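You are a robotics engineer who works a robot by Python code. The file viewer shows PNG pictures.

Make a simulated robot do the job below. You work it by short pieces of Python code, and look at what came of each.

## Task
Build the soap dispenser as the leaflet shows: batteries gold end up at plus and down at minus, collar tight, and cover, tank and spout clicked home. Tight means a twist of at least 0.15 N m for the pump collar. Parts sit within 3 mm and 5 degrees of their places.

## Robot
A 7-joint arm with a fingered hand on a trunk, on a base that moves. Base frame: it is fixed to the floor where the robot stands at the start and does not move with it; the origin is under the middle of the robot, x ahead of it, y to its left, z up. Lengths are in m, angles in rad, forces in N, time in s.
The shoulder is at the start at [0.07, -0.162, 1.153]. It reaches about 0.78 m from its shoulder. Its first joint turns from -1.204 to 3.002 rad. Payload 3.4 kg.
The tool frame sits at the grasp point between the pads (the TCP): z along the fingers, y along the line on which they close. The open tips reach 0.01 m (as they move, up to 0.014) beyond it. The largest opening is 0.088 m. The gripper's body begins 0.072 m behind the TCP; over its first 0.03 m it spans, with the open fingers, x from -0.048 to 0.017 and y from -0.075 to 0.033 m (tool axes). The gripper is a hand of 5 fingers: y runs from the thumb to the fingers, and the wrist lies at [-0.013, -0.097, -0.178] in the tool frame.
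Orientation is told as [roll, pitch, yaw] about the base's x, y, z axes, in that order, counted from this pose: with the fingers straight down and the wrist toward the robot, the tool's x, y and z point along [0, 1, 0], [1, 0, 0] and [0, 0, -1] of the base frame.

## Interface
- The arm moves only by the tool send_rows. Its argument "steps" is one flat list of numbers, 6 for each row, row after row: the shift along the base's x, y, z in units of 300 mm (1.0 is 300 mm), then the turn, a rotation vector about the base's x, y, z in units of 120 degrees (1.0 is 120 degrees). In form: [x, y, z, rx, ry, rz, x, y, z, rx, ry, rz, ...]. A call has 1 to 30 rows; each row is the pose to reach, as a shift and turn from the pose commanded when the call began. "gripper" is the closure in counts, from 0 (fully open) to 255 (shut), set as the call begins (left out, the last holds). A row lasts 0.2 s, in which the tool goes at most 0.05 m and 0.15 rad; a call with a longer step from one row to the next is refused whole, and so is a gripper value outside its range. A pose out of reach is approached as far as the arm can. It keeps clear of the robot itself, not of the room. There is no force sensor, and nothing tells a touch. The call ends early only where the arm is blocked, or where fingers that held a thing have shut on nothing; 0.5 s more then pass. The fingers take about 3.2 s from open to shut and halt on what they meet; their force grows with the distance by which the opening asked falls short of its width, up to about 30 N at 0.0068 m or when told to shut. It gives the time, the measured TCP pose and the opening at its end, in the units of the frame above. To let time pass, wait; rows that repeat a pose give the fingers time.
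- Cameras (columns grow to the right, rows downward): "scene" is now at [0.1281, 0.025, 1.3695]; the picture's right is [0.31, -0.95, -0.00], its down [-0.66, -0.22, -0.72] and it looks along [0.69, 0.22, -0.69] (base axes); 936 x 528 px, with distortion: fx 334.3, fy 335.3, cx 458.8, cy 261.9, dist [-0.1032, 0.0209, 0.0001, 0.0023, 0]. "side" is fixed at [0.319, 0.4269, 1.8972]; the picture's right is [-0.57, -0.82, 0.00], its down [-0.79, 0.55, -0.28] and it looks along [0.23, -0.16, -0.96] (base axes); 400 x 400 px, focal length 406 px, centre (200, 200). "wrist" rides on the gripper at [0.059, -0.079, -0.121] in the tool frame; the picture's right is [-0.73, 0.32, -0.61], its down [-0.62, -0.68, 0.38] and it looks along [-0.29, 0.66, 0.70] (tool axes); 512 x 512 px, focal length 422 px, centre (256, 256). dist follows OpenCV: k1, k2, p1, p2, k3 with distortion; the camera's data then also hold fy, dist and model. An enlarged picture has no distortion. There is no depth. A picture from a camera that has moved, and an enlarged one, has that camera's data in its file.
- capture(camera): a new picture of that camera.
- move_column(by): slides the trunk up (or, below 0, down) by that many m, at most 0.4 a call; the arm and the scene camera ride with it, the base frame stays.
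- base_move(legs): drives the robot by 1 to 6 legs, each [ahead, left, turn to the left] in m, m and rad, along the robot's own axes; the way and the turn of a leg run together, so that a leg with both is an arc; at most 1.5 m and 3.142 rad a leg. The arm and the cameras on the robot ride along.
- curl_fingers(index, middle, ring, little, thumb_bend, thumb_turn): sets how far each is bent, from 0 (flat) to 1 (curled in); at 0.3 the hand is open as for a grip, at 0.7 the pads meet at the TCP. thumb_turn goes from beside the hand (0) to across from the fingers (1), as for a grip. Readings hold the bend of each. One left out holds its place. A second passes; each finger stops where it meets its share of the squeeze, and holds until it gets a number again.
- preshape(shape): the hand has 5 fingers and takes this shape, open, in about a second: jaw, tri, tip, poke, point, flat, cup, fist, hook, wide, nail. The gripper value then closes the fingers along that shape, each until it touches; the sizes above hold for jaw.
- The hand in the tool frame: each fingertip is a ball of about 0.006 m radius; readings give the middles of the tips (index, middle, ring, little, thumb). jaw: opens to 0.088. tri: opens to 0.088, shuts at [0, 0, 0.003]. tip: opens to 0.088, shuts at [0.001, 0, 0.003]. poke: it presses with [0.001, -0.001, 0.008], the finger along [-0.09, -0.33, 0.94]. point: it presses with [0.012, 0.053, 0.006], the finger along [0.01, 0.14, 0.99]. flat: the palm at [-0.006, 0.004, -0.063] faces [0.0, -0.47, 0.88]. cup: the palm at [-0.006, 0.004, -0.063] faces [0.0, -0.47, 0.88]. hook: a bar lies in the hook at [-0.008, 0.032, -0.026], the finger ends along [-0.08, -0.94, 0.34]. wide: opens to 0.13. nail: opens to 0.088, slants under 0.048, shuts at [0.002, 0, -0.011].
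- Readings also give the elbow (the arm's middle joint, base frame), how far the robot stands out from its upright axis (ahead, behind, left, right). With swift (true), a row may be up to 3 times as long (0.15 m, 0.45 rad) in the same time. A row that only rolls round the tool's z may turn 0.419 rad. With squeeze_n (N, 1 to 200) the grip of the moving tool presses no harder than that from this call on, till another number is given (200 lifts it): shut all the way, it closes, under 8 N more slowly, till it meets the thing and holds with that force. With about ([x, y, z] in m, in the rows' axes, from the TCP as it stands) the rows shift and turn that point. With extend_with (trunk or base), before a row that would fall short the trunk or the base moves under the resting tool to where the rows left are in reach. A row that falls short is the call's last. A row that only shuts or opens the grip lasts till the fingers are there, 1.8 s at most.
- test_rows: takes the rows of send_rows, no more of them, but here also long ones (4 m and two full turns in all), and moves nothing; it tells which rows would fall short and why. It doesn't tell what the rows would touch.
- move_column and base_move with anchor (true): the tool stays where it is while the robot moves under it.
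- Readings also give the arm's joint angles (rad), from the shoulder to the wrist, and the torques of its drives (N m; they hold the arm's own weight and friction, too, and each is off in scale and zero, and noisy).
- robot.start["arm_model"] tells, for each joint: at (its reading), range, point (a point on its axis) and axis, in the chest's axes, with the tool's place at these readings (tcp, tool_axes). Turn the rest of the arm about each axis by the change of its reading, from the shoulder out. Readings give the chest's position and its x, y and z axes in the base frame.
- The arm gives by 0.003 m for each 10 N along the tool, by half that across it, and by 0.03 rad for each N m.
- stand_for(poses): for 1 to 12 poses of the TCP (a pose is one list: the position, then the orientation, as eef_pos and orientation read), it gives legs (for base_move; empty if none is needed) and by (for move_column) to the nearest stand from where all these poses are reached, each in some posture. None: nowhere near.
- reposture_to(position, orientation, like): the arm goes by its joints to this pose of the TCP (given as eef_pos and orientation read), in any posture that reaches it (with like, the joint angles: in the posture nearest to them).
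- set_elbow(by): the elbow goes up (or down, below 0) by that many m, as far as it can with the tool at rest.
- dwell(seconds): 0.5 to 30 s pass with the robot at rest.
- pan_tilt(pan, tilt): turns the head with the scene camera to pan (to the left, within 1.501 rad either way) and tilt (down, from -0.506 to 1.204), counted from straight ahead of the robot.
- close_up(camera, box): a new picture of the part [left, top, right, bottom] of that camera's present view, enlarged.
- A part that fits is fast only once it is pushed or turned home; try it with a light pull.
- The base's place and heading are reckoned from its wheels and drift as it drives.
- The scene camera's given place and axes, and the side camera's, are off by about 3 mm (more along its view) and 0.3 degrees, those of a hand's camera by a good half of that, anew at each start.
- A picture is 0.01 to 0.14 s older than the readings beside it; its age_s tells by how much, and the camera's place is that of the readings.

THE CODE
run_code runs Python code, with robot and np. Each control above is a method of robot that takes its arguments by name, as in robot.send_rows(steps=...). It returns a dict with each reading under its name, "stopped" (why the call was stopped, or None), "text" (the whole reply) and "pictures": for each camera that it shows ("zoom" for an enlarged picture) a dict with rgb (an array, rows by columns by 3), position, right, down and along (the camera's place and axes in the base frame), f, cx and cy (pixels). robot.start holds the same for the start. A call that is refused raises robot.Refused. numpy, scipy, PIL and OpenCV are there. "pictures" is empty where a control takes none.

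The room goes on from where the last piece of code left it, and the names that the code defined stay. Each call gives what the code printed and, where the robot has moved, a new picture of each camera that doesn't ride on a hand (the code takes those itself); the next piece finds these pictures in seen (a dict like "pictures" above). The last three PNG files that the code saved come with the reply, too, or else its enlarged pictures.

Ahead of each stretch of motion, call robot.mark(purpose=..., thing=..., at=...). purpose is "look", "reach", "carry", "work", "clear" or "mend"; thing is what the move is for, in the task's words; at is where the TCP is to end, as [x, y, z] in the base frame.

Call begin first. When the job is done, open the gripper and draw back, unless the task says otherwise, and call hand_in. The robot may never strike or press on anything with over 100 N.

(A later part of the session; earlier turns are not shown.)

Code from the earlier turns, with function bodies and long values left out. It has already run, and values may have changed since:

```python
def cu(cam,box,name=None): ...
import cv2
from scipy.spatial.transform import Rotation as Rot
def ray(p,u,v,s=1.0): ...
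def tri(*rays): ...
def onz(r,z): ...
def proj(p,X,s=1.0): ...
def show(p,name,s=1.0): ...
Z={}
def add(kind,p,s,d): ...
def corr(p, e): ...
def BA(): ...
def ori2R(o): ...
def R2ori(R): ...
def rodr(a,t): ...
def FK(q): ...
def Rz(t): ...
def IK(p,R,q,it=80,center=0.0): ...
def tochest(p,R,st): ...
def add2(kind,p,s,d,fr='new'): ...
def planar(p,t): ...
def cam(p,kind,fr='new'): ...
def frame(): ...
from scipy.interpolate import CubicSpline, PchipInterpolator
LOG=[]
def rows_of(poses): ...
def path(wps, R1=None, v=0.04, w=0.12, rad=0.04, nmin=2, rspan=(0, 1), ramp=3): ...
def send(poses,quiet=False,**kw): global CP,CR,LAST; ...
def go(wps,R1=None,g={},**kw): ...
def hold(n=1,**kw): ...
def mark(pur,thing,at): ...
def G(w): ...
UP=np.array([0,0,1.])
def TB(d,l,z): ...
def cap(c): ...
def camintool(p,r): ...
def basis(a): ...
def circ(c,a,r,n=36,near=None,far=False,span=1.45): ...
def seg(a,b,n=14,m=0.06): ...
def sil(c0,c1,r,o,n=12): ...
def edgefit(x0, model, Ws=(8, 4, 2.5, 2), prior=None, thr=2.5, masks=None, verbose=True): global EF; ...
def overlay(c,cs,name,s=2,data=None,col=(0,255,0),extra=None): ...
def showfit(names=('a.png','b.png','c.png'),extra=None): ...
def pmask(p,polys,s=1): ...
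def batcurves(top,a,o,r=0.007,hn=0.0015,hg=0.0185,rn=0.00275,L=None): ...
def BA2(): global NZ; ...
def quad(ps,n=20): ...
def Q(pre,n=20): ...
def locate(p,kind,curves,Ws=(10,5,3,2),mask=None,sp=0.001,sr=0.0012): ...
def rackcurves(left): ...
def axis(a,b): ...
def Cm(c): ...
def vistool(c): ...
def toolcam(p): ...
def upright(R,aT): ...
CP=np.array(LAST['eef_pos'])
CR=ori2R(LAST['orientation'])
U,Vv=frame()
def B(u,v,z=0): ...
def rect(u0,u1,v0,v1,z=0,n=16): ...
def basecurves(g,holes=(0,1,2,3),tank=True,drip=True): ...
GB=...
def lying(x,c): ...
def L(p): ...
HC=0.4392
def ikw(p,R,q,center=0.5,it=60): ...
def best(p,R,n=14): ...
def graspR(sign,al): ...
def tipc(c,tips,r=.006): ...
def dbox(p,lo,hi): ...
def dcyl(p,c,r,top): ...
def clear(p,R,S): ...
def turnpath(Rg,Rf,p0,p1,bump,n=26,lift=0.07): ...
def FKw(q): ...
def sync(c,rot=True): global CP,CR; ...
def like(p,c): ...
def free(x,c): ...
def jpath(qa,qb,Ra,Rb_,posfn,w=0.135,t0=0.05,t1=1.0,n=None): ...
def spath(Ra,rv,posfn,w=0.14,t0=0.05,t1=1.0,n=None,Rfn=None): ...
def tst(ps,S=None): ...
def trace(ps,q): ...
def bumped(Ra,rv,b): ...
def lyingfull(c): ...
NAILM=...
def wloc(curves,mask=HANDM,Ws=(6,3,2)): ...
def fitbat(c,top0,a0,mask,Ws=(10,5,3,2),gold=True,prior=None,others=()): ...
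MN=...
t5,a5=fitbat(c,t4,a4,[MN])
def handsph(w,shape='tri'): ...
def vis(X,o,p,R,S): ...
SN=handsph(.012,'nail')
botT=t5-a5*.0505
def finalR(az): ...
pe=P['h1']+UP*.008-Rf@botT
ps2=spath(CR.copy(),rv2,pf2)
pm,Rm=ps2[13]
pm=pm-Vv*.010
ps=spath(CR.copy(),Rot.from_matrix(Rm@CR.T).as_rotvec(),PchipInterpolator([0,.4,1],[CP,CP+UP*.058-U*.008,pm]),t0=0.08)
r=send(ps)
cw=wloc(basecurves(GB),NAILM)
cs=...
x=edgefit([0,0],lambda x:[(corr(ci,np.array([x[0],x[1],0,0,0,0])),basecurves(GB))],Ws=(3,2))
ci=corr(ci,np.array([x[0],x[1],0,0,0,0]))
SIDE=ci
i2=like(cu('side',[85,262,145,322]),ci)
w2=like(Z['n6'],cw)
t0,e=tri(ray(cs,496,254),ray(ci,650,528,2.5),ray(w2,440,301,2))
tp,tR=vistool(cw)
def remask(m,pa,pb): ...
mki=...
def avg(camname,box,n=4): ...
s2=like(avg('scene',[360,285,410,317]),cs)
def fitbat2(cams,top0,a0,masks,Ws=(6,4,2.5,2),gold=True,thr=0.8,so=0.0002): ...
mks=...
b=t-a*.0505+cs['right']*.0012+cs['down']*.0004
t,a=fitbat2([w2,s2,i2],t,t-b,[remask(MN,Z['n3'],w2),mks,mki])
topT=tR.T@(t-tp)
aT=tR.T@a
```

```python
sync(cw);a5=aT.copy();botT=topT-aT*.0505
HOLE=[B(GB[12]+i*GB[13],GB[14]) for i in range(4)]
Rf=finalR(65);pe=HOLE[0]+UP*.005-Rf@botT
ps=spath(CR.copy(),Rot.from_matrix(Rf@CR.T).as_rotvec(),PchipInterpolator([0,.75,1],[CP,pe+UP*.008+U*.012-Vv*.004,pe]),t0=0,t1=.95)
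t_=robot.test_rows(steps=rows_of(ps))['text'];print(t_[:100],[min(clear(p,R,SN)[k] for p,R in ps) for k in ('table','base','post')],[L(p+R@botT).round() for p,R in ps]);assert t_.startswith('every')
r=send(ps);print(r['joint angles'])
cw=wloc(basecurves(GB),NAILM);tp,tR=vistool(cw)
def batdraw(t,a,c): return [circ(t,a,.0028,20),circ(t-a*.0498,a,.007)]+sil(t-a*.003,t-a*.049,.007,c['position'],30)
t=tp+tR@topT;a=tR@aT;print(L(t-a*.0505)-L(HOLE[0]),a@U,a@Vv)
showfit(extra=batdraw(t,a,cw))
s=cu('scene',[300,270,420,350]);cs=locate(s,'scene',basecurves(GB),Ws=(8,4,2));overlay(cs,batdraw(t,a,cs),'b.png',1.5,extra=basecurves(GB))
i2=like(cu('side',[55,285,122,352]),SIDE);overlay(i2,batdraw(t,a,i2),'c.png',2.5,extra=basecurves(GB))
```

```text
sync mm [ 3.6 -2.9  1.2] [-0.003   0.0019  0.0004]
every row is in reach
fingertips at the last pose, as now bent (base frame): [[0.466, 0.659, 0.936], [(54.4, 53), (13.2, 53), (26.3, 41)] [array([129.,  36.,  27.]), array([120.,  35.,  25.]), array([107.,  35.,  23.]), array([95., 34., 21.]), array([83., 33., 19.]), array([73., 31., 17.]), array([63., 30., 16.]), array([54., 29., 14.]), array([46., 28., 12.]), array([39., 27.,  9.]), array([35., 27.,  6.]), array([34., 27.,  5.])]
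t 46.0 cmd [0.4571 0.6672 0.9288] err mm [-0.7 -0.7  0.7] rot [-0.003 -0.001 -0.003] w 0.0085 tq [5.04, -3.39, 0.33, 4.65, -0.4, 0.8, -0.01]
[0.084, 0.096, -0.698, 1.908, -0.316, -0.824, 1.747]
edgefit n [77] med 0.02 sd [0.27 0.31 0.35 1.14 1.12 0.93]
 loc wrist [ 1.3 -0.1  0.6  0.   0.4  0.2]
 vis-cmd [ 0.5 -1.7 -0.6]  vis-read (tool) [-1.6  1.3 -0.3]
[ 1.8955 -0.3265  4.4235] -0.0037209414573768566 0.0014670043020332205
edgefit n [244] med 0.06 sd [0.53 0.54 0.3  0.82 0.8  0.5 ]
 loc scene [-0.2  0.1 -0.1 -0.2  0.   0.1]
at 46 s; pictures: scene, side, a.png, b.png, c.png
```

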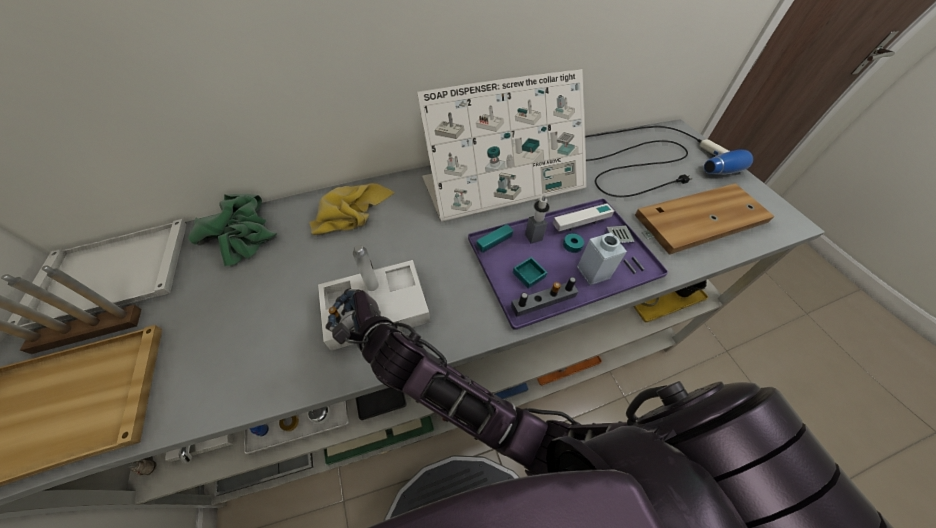

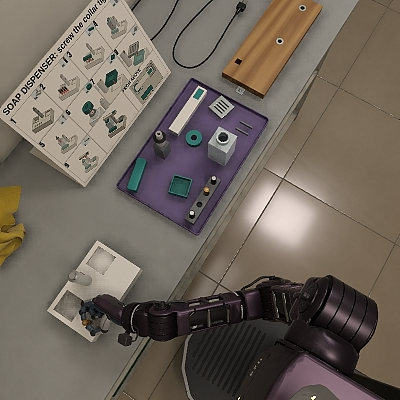

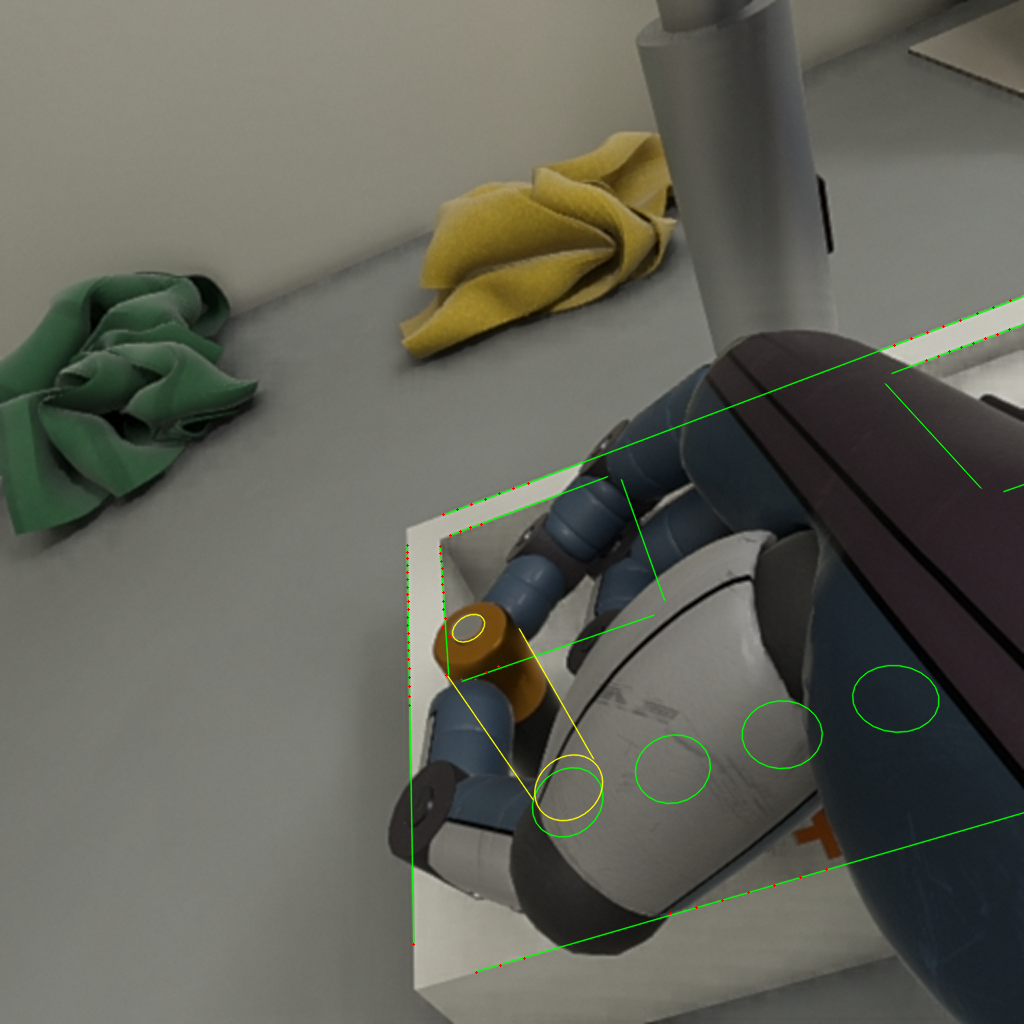

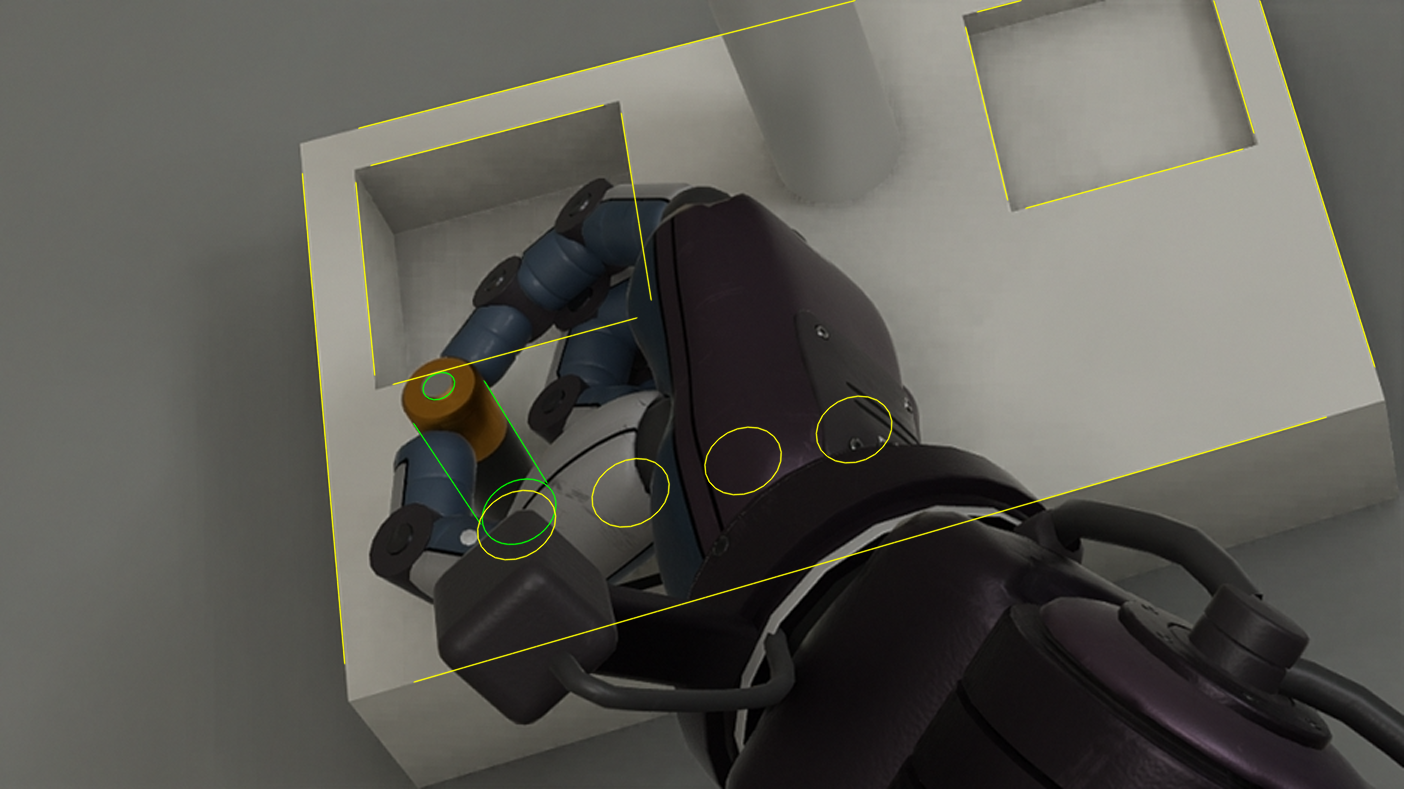

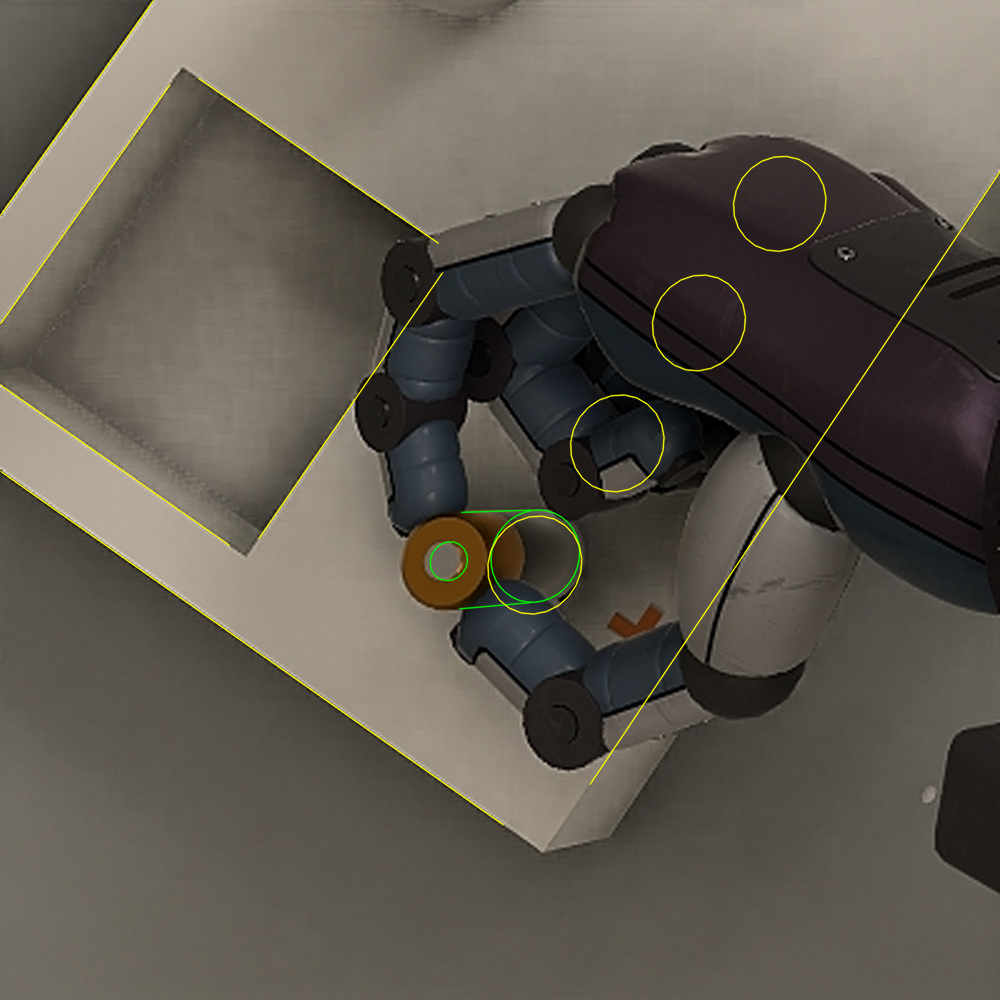

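```python
w2=like(avg('wrist',[140,250,360,470],2),cw)
i2=like(avg('side',[55,285,122,352],6),SIDE);i2['rgb']=np.clip((i2['rgb'].astype(float)-15)*2.2,0,255).astype(np.uint8)
s2=like(avg('scene',[310,295,370,335],3),cs)
mki=pmask(i2,[[(350,300),(700,300),(700,500),(600,520),(565,524),(535,500),(470,505),(440,516),(395,545)],[(450,615),(490,580),(525,575),(545,605),(700,620),(700,800),(450,800)]],2.5)
mks=remask(pmask(cs,[[(440,350),(500,280),(600,380),(570,445),(520,420),(495,385),(475,372)],[(380,430),(450,425),(480,455),(480,512),(520,505),(535,470),(600,420),(700,700),(380,700)]],1.5),cs,s2)
t,a=fitbat2([w2,s2,i2],t,a,[remask(MN,Z['n3'],w2),mks,mki],Ws=(4,3,2,2));showfit()
print(tR.T@(t-tp),tR.T@a,topT,aT);print(L(t-a*.0505)-L(HOLE[0]),a@U,a@Vv)
```

```text
edgefit n [69, 72, 99] med 0.24 sd [0.19 0.19 0.34 0.12 0.13 0.12 0.15 0.12 0.13 0.15 0.13]
[-0.0296 -0.1209 -0.0382  0.0249  0.1242  0.0433]
[ 0.0123 -0.0031 -0.0142] [ 0.8935 -0.0151 -0.4488] [ 0.0119 -0.0034 -0.0146] [ 0.8803 -0.0329 -0.4733]
[ 2.4039 -1.2243  4.5935] -0.020829367055249747 0.02978629658473105
at 46 s; pictures: a.png, b.png, c.png
```

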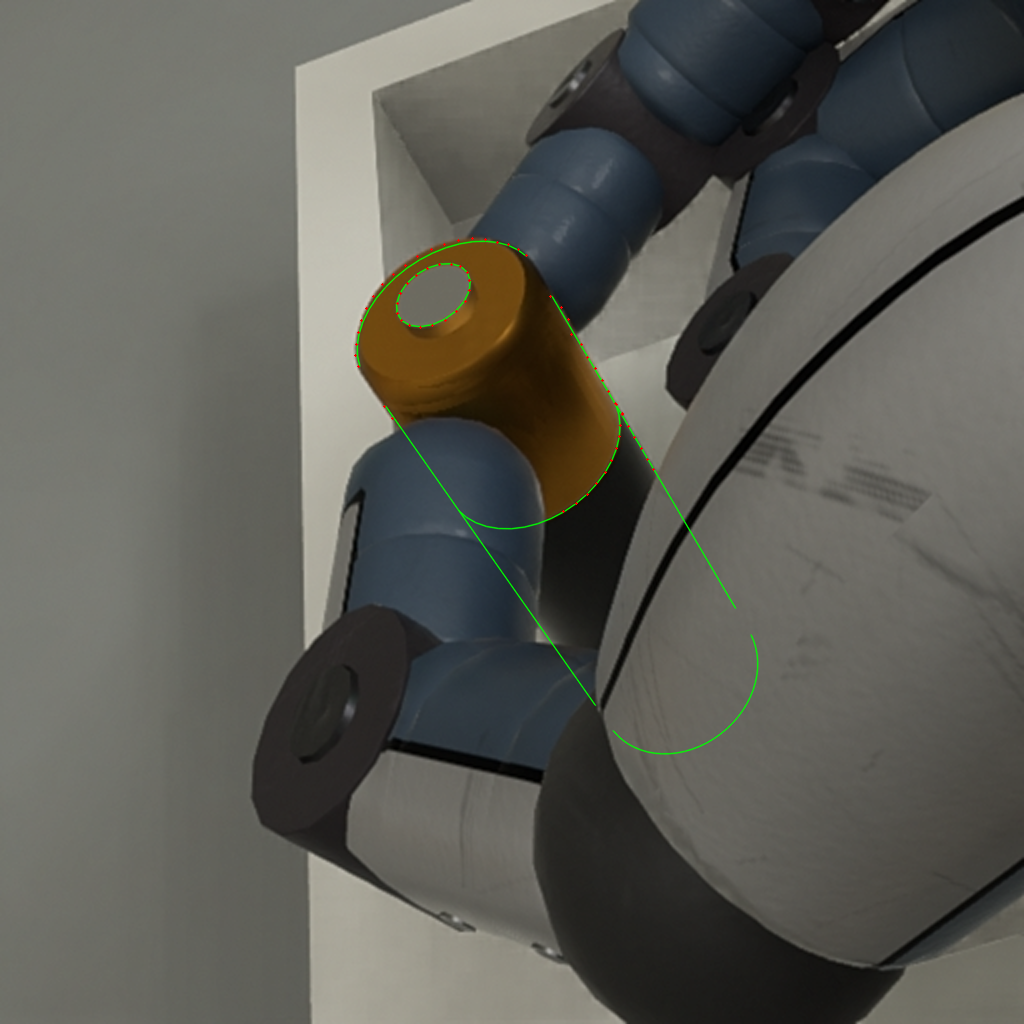

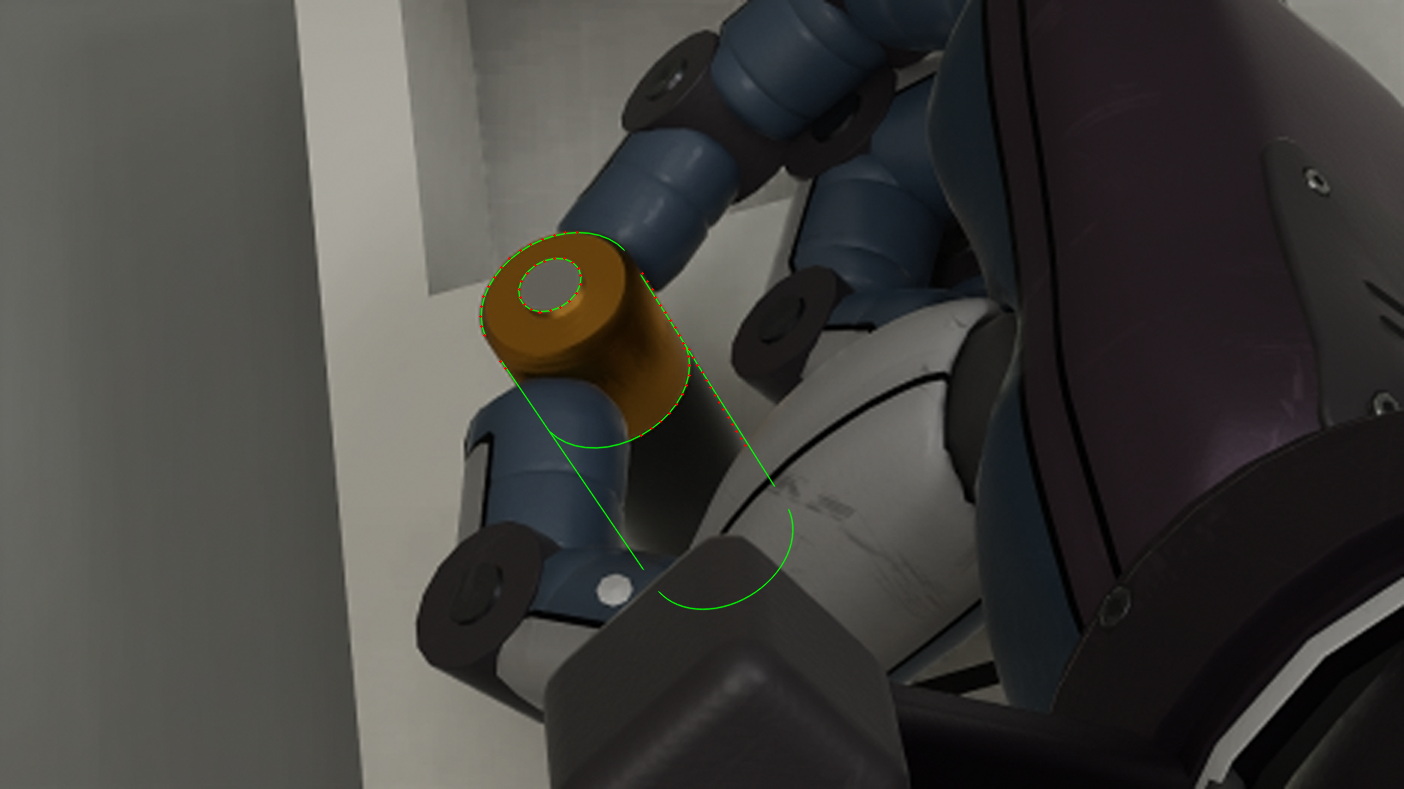

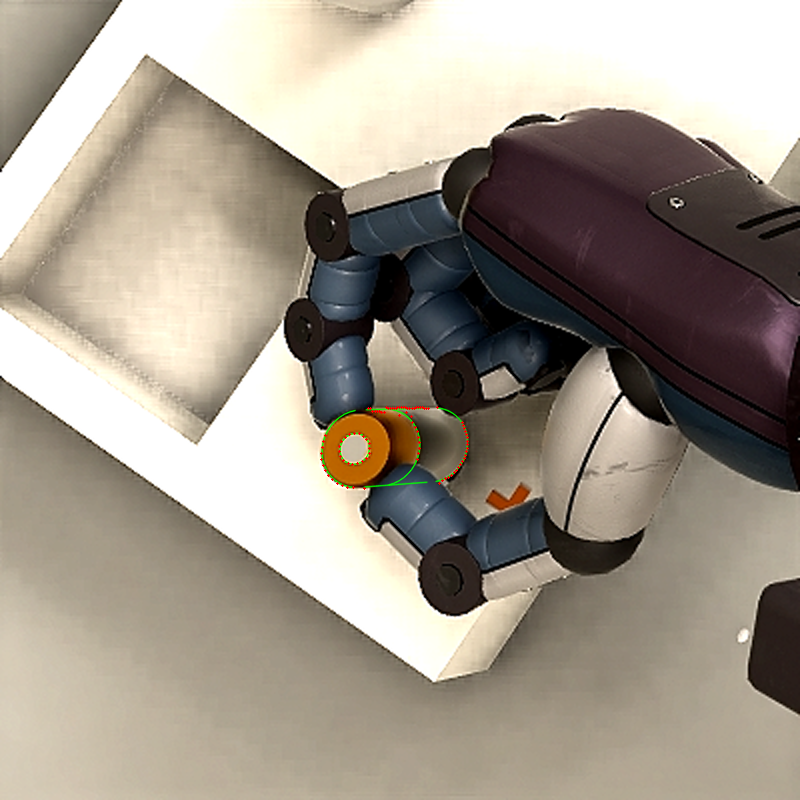

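```python
topT=tR.T@(t-tp);aT=tR.T@a;botT=topT-aT*.0505;sync(cw)
Rf=upright(CR,aT);pe=HOLE[0]+UP*.001-Rf@botT
go([pe],Rf,v=0.003)
def chk():
    global cw,t,a,tp,tR
    cw=wloc(basecurves(GB),NAILM);tp,tR=vistool(cw)
    w2=like(avg('wrist',[140,250,360,470],2),cw)
    i2=like(avg('side',[55,285,122,352],6),SIDE);i2['rgb']=np.clip((i2['rgb'].astype(float)-15)*2.2,0,255).astype(np.uint8)
    t_=tp+tR@topT;sh=(proj(i2,t_)[0]-proj(i2,T_REF)[0]).round().astype(int)
    print(' pred',L(tp+tR@botT)-L(HOLE[0]))
    t,a=fitbat2([w2,i2],t_,tR@aT,[remask(MN,Z['n3'],w2),np.roll(mki,(sh[1],sh[0]),(0,1))],Ws=(4,3,2,2));showfit(extra=basecurves(GB))
    print(' in tool',tR.T@(t-tp),tR.T@a);print(' fit',L(t-a*.0505)-L(HOLE[0]),a@U,a@Vv)
T_REF=t.copy();chk()
```

```text
sync mm [ 0.5 -1.7 -0.6] [-0.004  -0.0001 -0.0036]
t 46.6 cmd [0.4571 0.6671 0.9249] err mm [-1.6  2.1  1.9] rot [ 0.005 -0.002  0.003] w 0.0085 tq [4.87, -3.35, 0.54, 4.47, -0.37, 0.78, 0.03]
edgefit n [69] med 0.23 sd [0.27 0.31 0.4  1.14 1.13 0.98]
 loc wrist [ 0.4  0.3  0.3 -0.2  0.2 -0. ]
 vis-cmd [-1.2  1.2 -0.2]  vis-read (tool) [-2.3  0.5  0.2]
 pred [-1.6805 -0.4034  0.7319]
edgefit n [67, 103] med 0.24 sd [0.21 0.21 0.35 0.14 0.14 0.15 0.18 0.17 0.15]
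[-0.031  -0.0489  0.0671  0.0262]
 in tool [ 0.0121 -0.003  -0.014 ] [ 0.8957 -0.0128 -0.4445]
 fit [-1.6342 -0.4614  0.5055] -0.0007996666045516212 -0.0022287681325603146
at 47 s; pictures: scene, side, a.png, b.png
```

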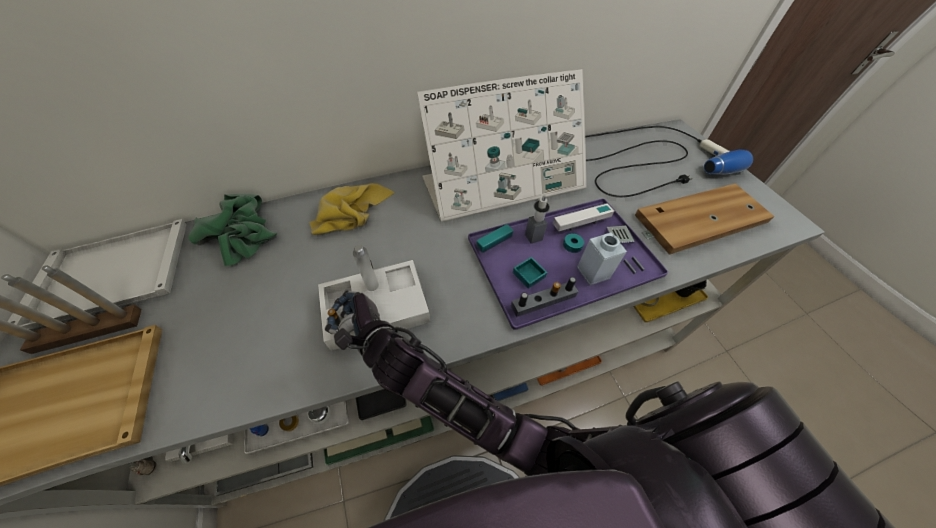

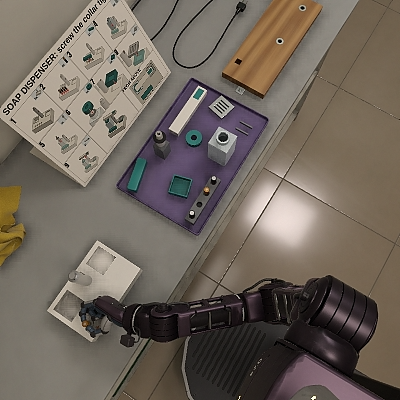

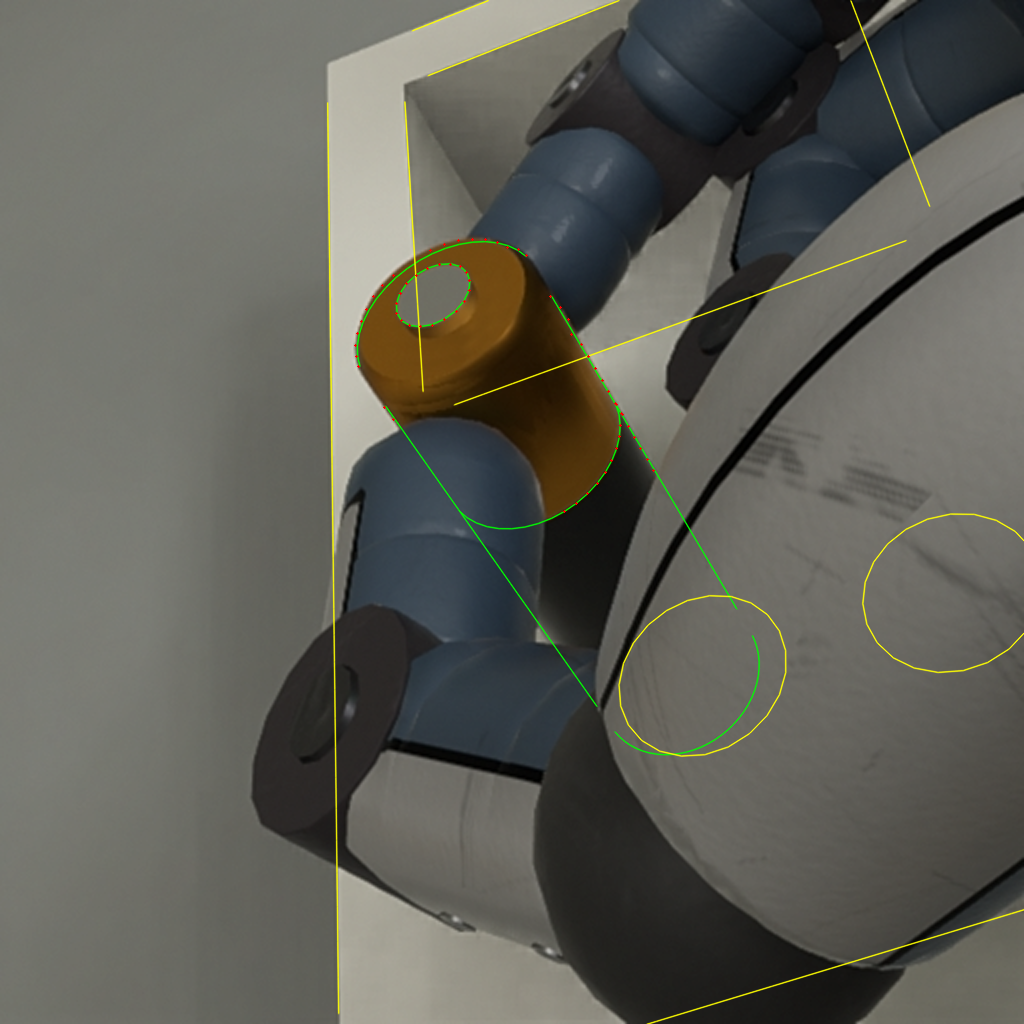

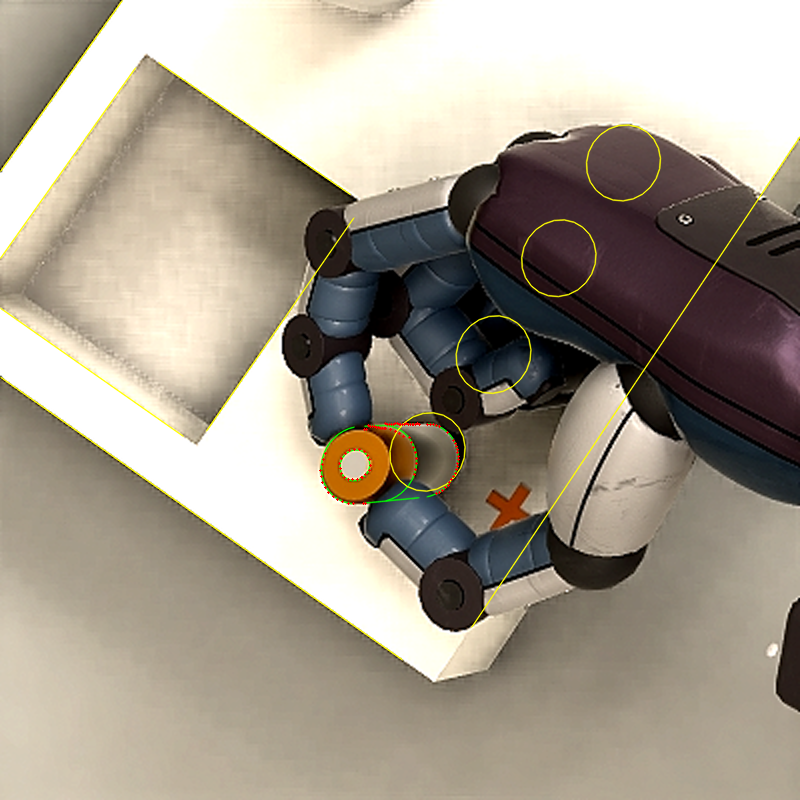

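```python
topT=tR.T@(t-tp);aT=tR.T@a;botT=topT-aT*.0505;sync(cw)
pe=HOLE[0]+UP*.0005-CR@botT
send([(pe,CR)]*2);chk()
```

```text
sync mm [-1.2  1.2 -0.2] [ 0.0048 -0.0049  0.0004]
t 47.2 cmd [0.457  0.667  0.9247] err mm [0.4 0.2 1.1] rot [-0.     0.003  0.001] w 0.0085 tq [5.83, -2.44, 0.52, 4.83, -0.21, 0.61, -0.05]
edgefit n [74] med 0.19 sd [0.27 0.31 0.38 1.14 1.13 0.94]
 loc wrist [ 0.8  0.1 -0.   0.1  0.5  0.3]
 vis-cmd [ 1.  -0.8 -0.3]  vis-read (tool) [-1.7  0.6 -0.2]
 pred [1.0941 0.515  0.2116]
edgefit n [68, 106] med 0.25 sd [0.2  0.2  0.35 0.15 0.15 0.15 0.18 0.17 0.15]
[-0.1107 -0.0178  0.1001 -0.0464]
 in tool [ 0.0122 -0.0031 -0.0139] [ 0.896  -0.0147 -0.4437]
 fit [1.0835 0.5397 0.2548] -0.0018639509722839403 -0.0016152285273267997
at 47 s; pictures: scene, side, a.png, b.png
```

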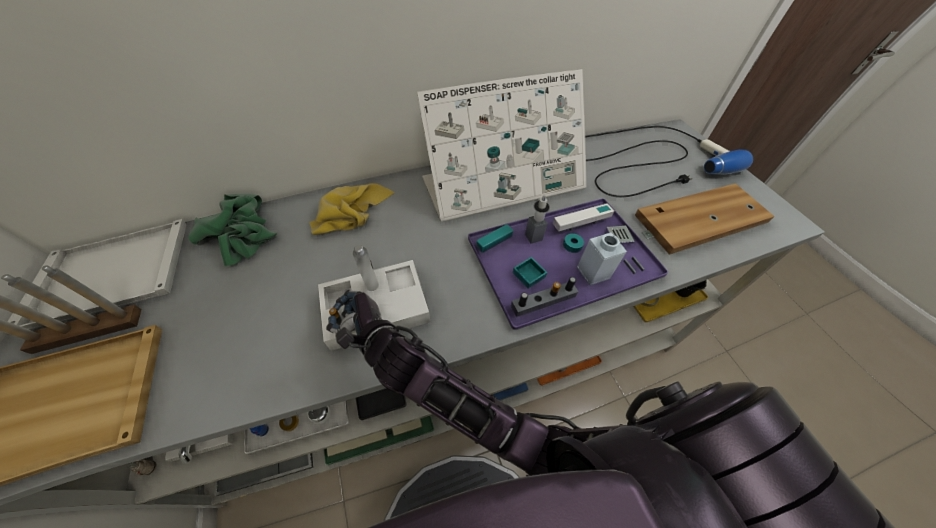

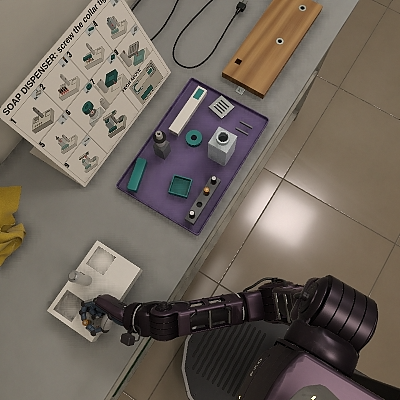

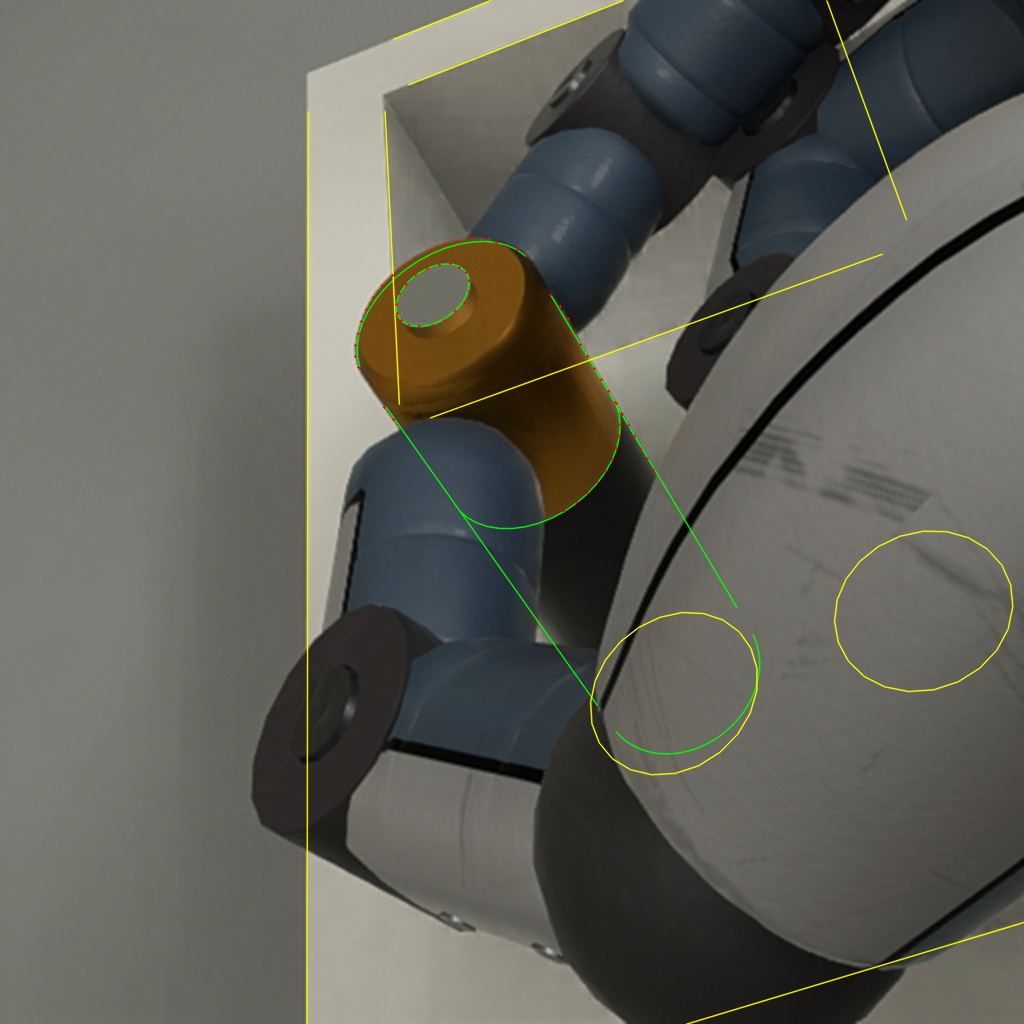

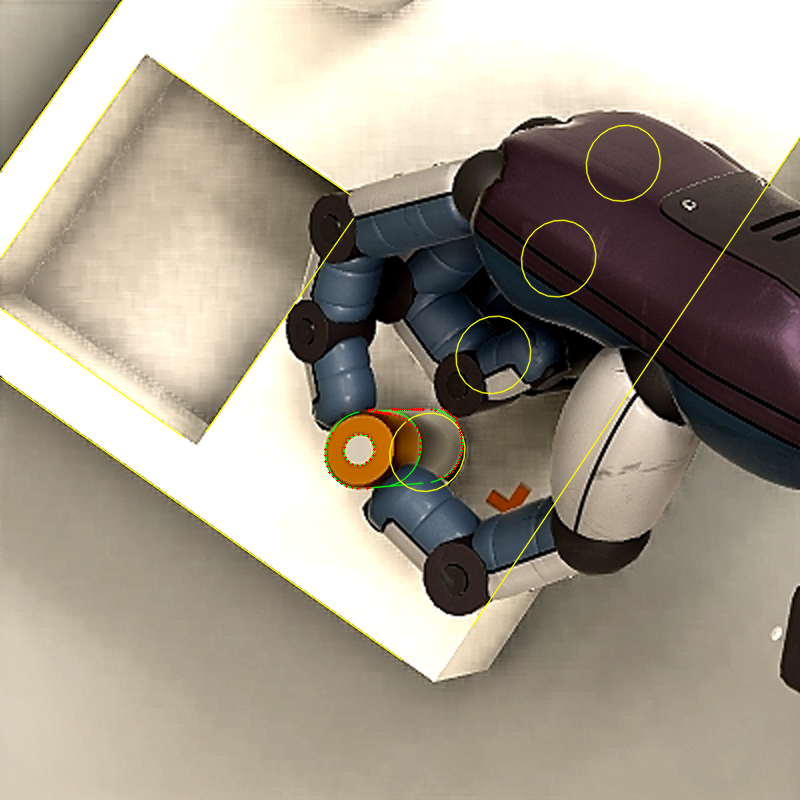

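```python
r=robot.dwell(seconds=1.0);LAST=r;print(r['time'],r['eef_pos'],r['joint torques'],r['chest position'],r['chest axes'])
chk()
for l in LOG[-4:]: print(l[2]['joint angles'],l[2]['chest position'],l[2]['chest axes'][2])
print(r['joint angles'])
```

```text
48.2 [0.4574, 0.6673, 0.9259] [5.09, -3.07, 0.46, 4.6, -0.29, 0.72, -0.03] [0.073, 0.3804, 1.2529] [[0.905, 0.4253, -0.0001], [-0.4253, 0.905, 0.0008], [0.0005, -0.0007, 1.0]]
edgefit n [74] med 0.15 sd [0.28 0.31 0.39 1.14 1.13 0.95]
 loc wrist [ 0.8  0.  -0.   0.1  0.4  0. ]
 vis-cmd [ 1.  -0.8 -0.2]  vis-read (tool) [-1.8  0.7 -0.3]
 pred [1.1154 0.5344 0.3307]
edgefit n [67, 106] med 0.25 sd [0.2  0.2  0.35 0.15 0.15 0.15 0.18 0.17 0.15]
[-0.1409 -0.0146  0.1202 -0.0663]
 in tool [ 0.0122 -0.003  -0.0138] [ 0.8964 -0.0137 -0.4431]
 fit [1.0555 0.585  0.3009] -0.002291495908081605 -0.00038233380508839954
[1.019, 0.848, -1.649, 1.864, 0.288, -0.021, 1.26] [0.0745, 0.3792, 1.252] [0.0012, -0.0013, 1.0]
[0.084, 0.096, -0.698, 1.908, -0.316, -0.824, 1.747] [0.0731, 0.3804, 1.2529] [0.0006, -0.0008, 1.0]
[0.061, 0.086, -0.691, 1.878, -0.356, -0.744, 1.77] [0.0729, 0.3805, 1.2529] [0.0004, -0.0007, 1.0]
[0.063, 0.093, -0.688, 1.878, -0.351, -0.742, 1.77] [0.073, 0.3803, 1.2529] [0.0005, -0.0008, 1.0]
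[0.063, 0.093, -0.688, 1.88, -0.351, -0.742, 1.77]
at 48 s; pictures: scene, side, a.png, b.png
```

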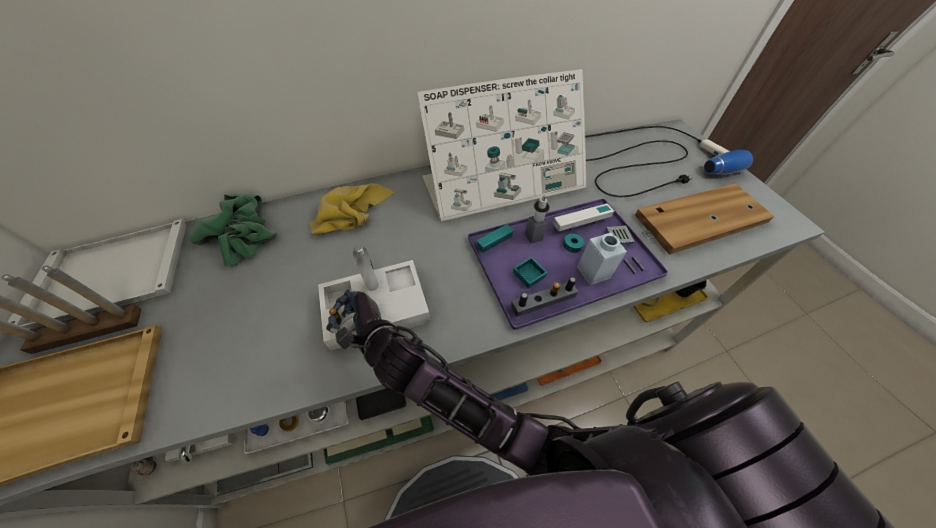

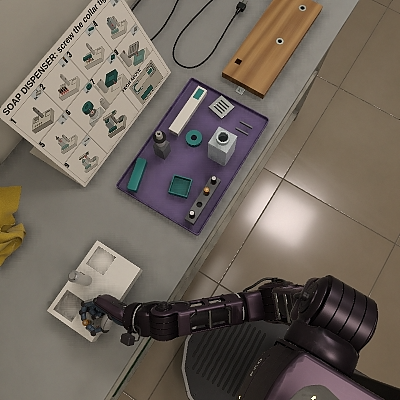

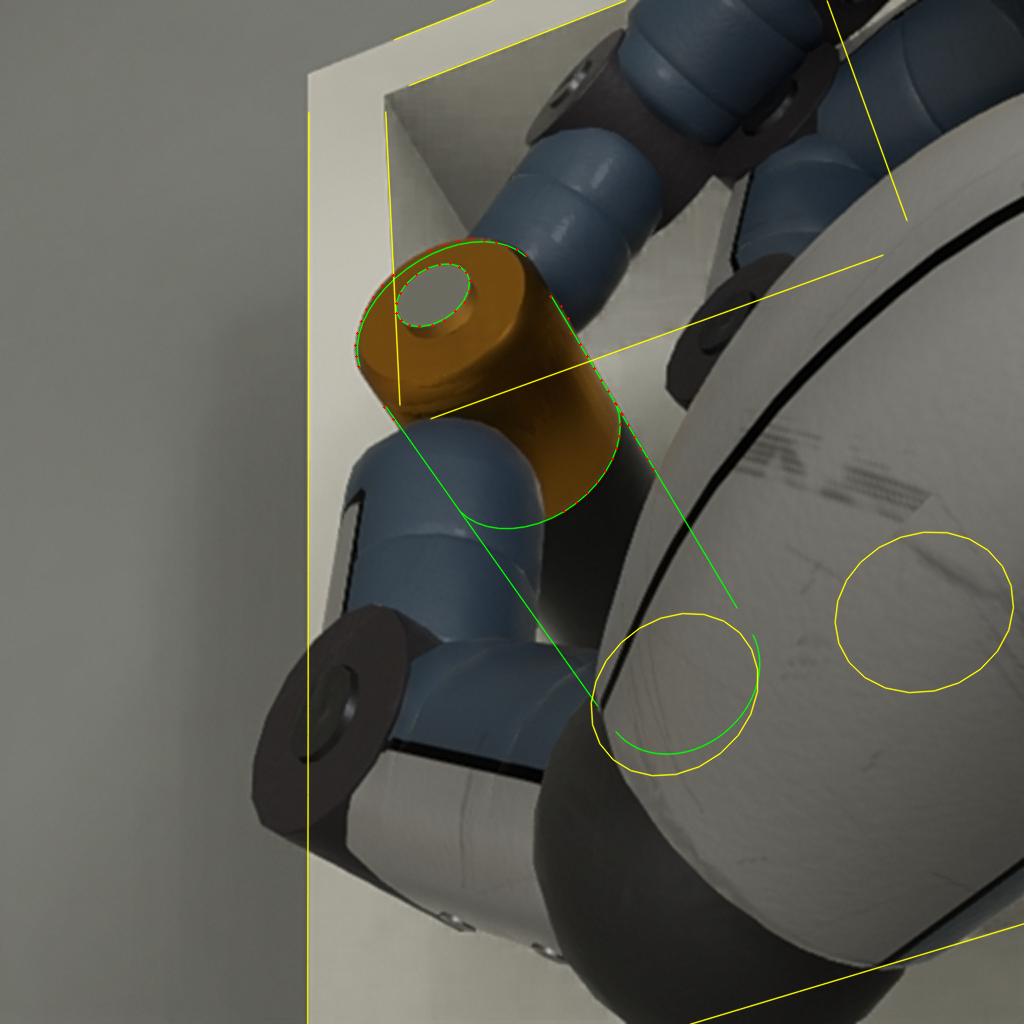

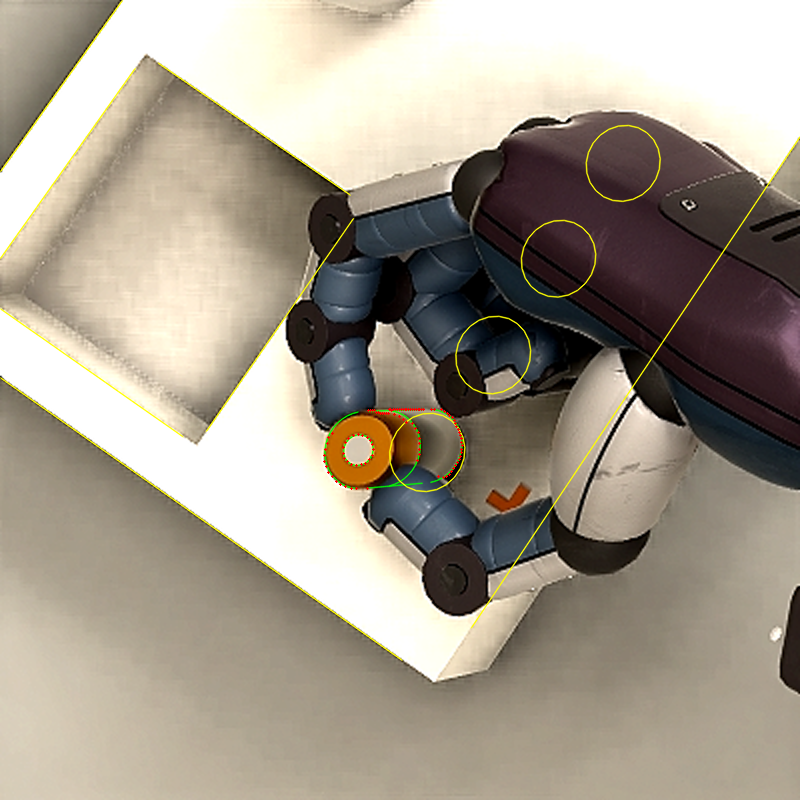

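```python
def Jw(q,pt=np.zeros(3)):
    p,R,pts,axs=FK(np.array(q));x=p+R@pt;M=np.stack([U,Vv,UP])@Rz(HC)
    return np.vstack([M@np.cross(axs,x-pts).T,M@axs.T])
q=np.array(LAST['joint angles']);J=Jw(q,botT);print((J).round(2))
M=np.stack([U,Vv,UP])
e1=np.r_[-.00163,-.00046,-.0005,M@[0.0048,-0.0049,0.0004]];e2=np.r_[.00106,.00058,-.0002,M@Rot.from_matrix(tR@CR.T).as_rotvec()]
print(e1*1000,e2*1000);Ji=np.linalg.pinv(J);print(Ji@e1*1000,Ji@e2*1000,np.linalg.svd(J)[2][-1])
print('cmd2',Ji@np.r_[.00163,.00046,0,0,0,0]*1000);print('down',Ji@np.r_[0,0,-.001,0,0,0]*1000)
```

```text
[[-0.01  0.38  0.36 -0.07 -0.12 -0.12 -0.03]
 [ 0.36  0.03  0.3   0.01 -0.1   0.03 -0.  ]
 [ 0.39 -0.25  0.05  0.44 -0.03  0.17  0.03]
 [ 1.    0.03  0.09  0.75 -0.65  0.74 -0.38]
 [ 0.03 -1.    0.07  0.65  0.7   0.51  0.85]
 [ 0.   -0.06 -0.99  0.11  0.29  0.43 -0.36]]
[-1.63   -0.46   -0.5     6.3971  2.4752  0.4   ] [ 1.06    0.58   -0.2    -2.0246  0.3167  1.6436]
[ -4.8858  -4.7459  -0.0569  -5.1063 -11.5492  12.2191   3.5495] [ 3.0656  4.6618  0.4675  0.2501  8.0985 -0.6302 -0.7689] [ 0.287   0.3477 -0.431  -0.0001 -0.229  -0.1794  0.7255]
cmd2 [ 0.7706  4.7456  1.5153  1.9929  4.5332  0.4872 -0.1275]
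down [-0.9736 -0.2235  0.4064 -3.1861 -1.5241  3.7476  1.179 ]
at 48 s; pictures: none, as the robot has not moved
```

```python
topT=tR.T@(t-tp);aT=tR.T@a;botT=topT-aT*.0505;sync(cw)
def D(u,v,z): return (U*u+Vv*v+UP*z)/1000
send([(CP+D(*d),CR) for d in [(-.3,-.15,-.1),(-.55,-.3,-.4),(-.7,-.4,-.9),(-.8,-.4,-1.5),(-.8,-.4,-2.0),(-.8,-.4,-2.2)]]);chk()
```

```text
sync mm [ 1.  -0.8 -0.2] [-0.0005  0.002   0.0016]
t 49.5 cmd [0.4573 0.6668 0.9223] err mm [0.2 0.2 1.5] rot [ 0.     0.001 -0.001] w 0.0085 tq [5.43, -2.99, 0.37, 4.67, -0.27, 0.71, -0.01]
edgefit n [74] med 0.2 sd [0.27 0.3  0.38 1.14 1.12 0.95]
 loc wrist [-0.1  1.   0.1 -0.4  0.1 -0.3]
 vis-cmd [-0.5  0.4  0.1]  vis-read (tool) [-1.2 -0.7  0.8]
 pred [-0.3707 -0.1431 -1.7937]
edgefit n [69, 105] med 0.23 sd [0.2  0.2  0.35 0.15 0.14 0.15 0.18 0.17 0.15]
[-0.1214 -0.0309  0.1224 -0.0401]
 in tool [ 0.0122 -0.0031 -0.0139] [ 0.8951 -0.0167 -0.4455]
 fit [-0.3621 -0.0466 -1.6952] -0.0009870108338420162 -0.0037190546997728415
at 50 s; pictures: scene, side, a.png, b.png
```

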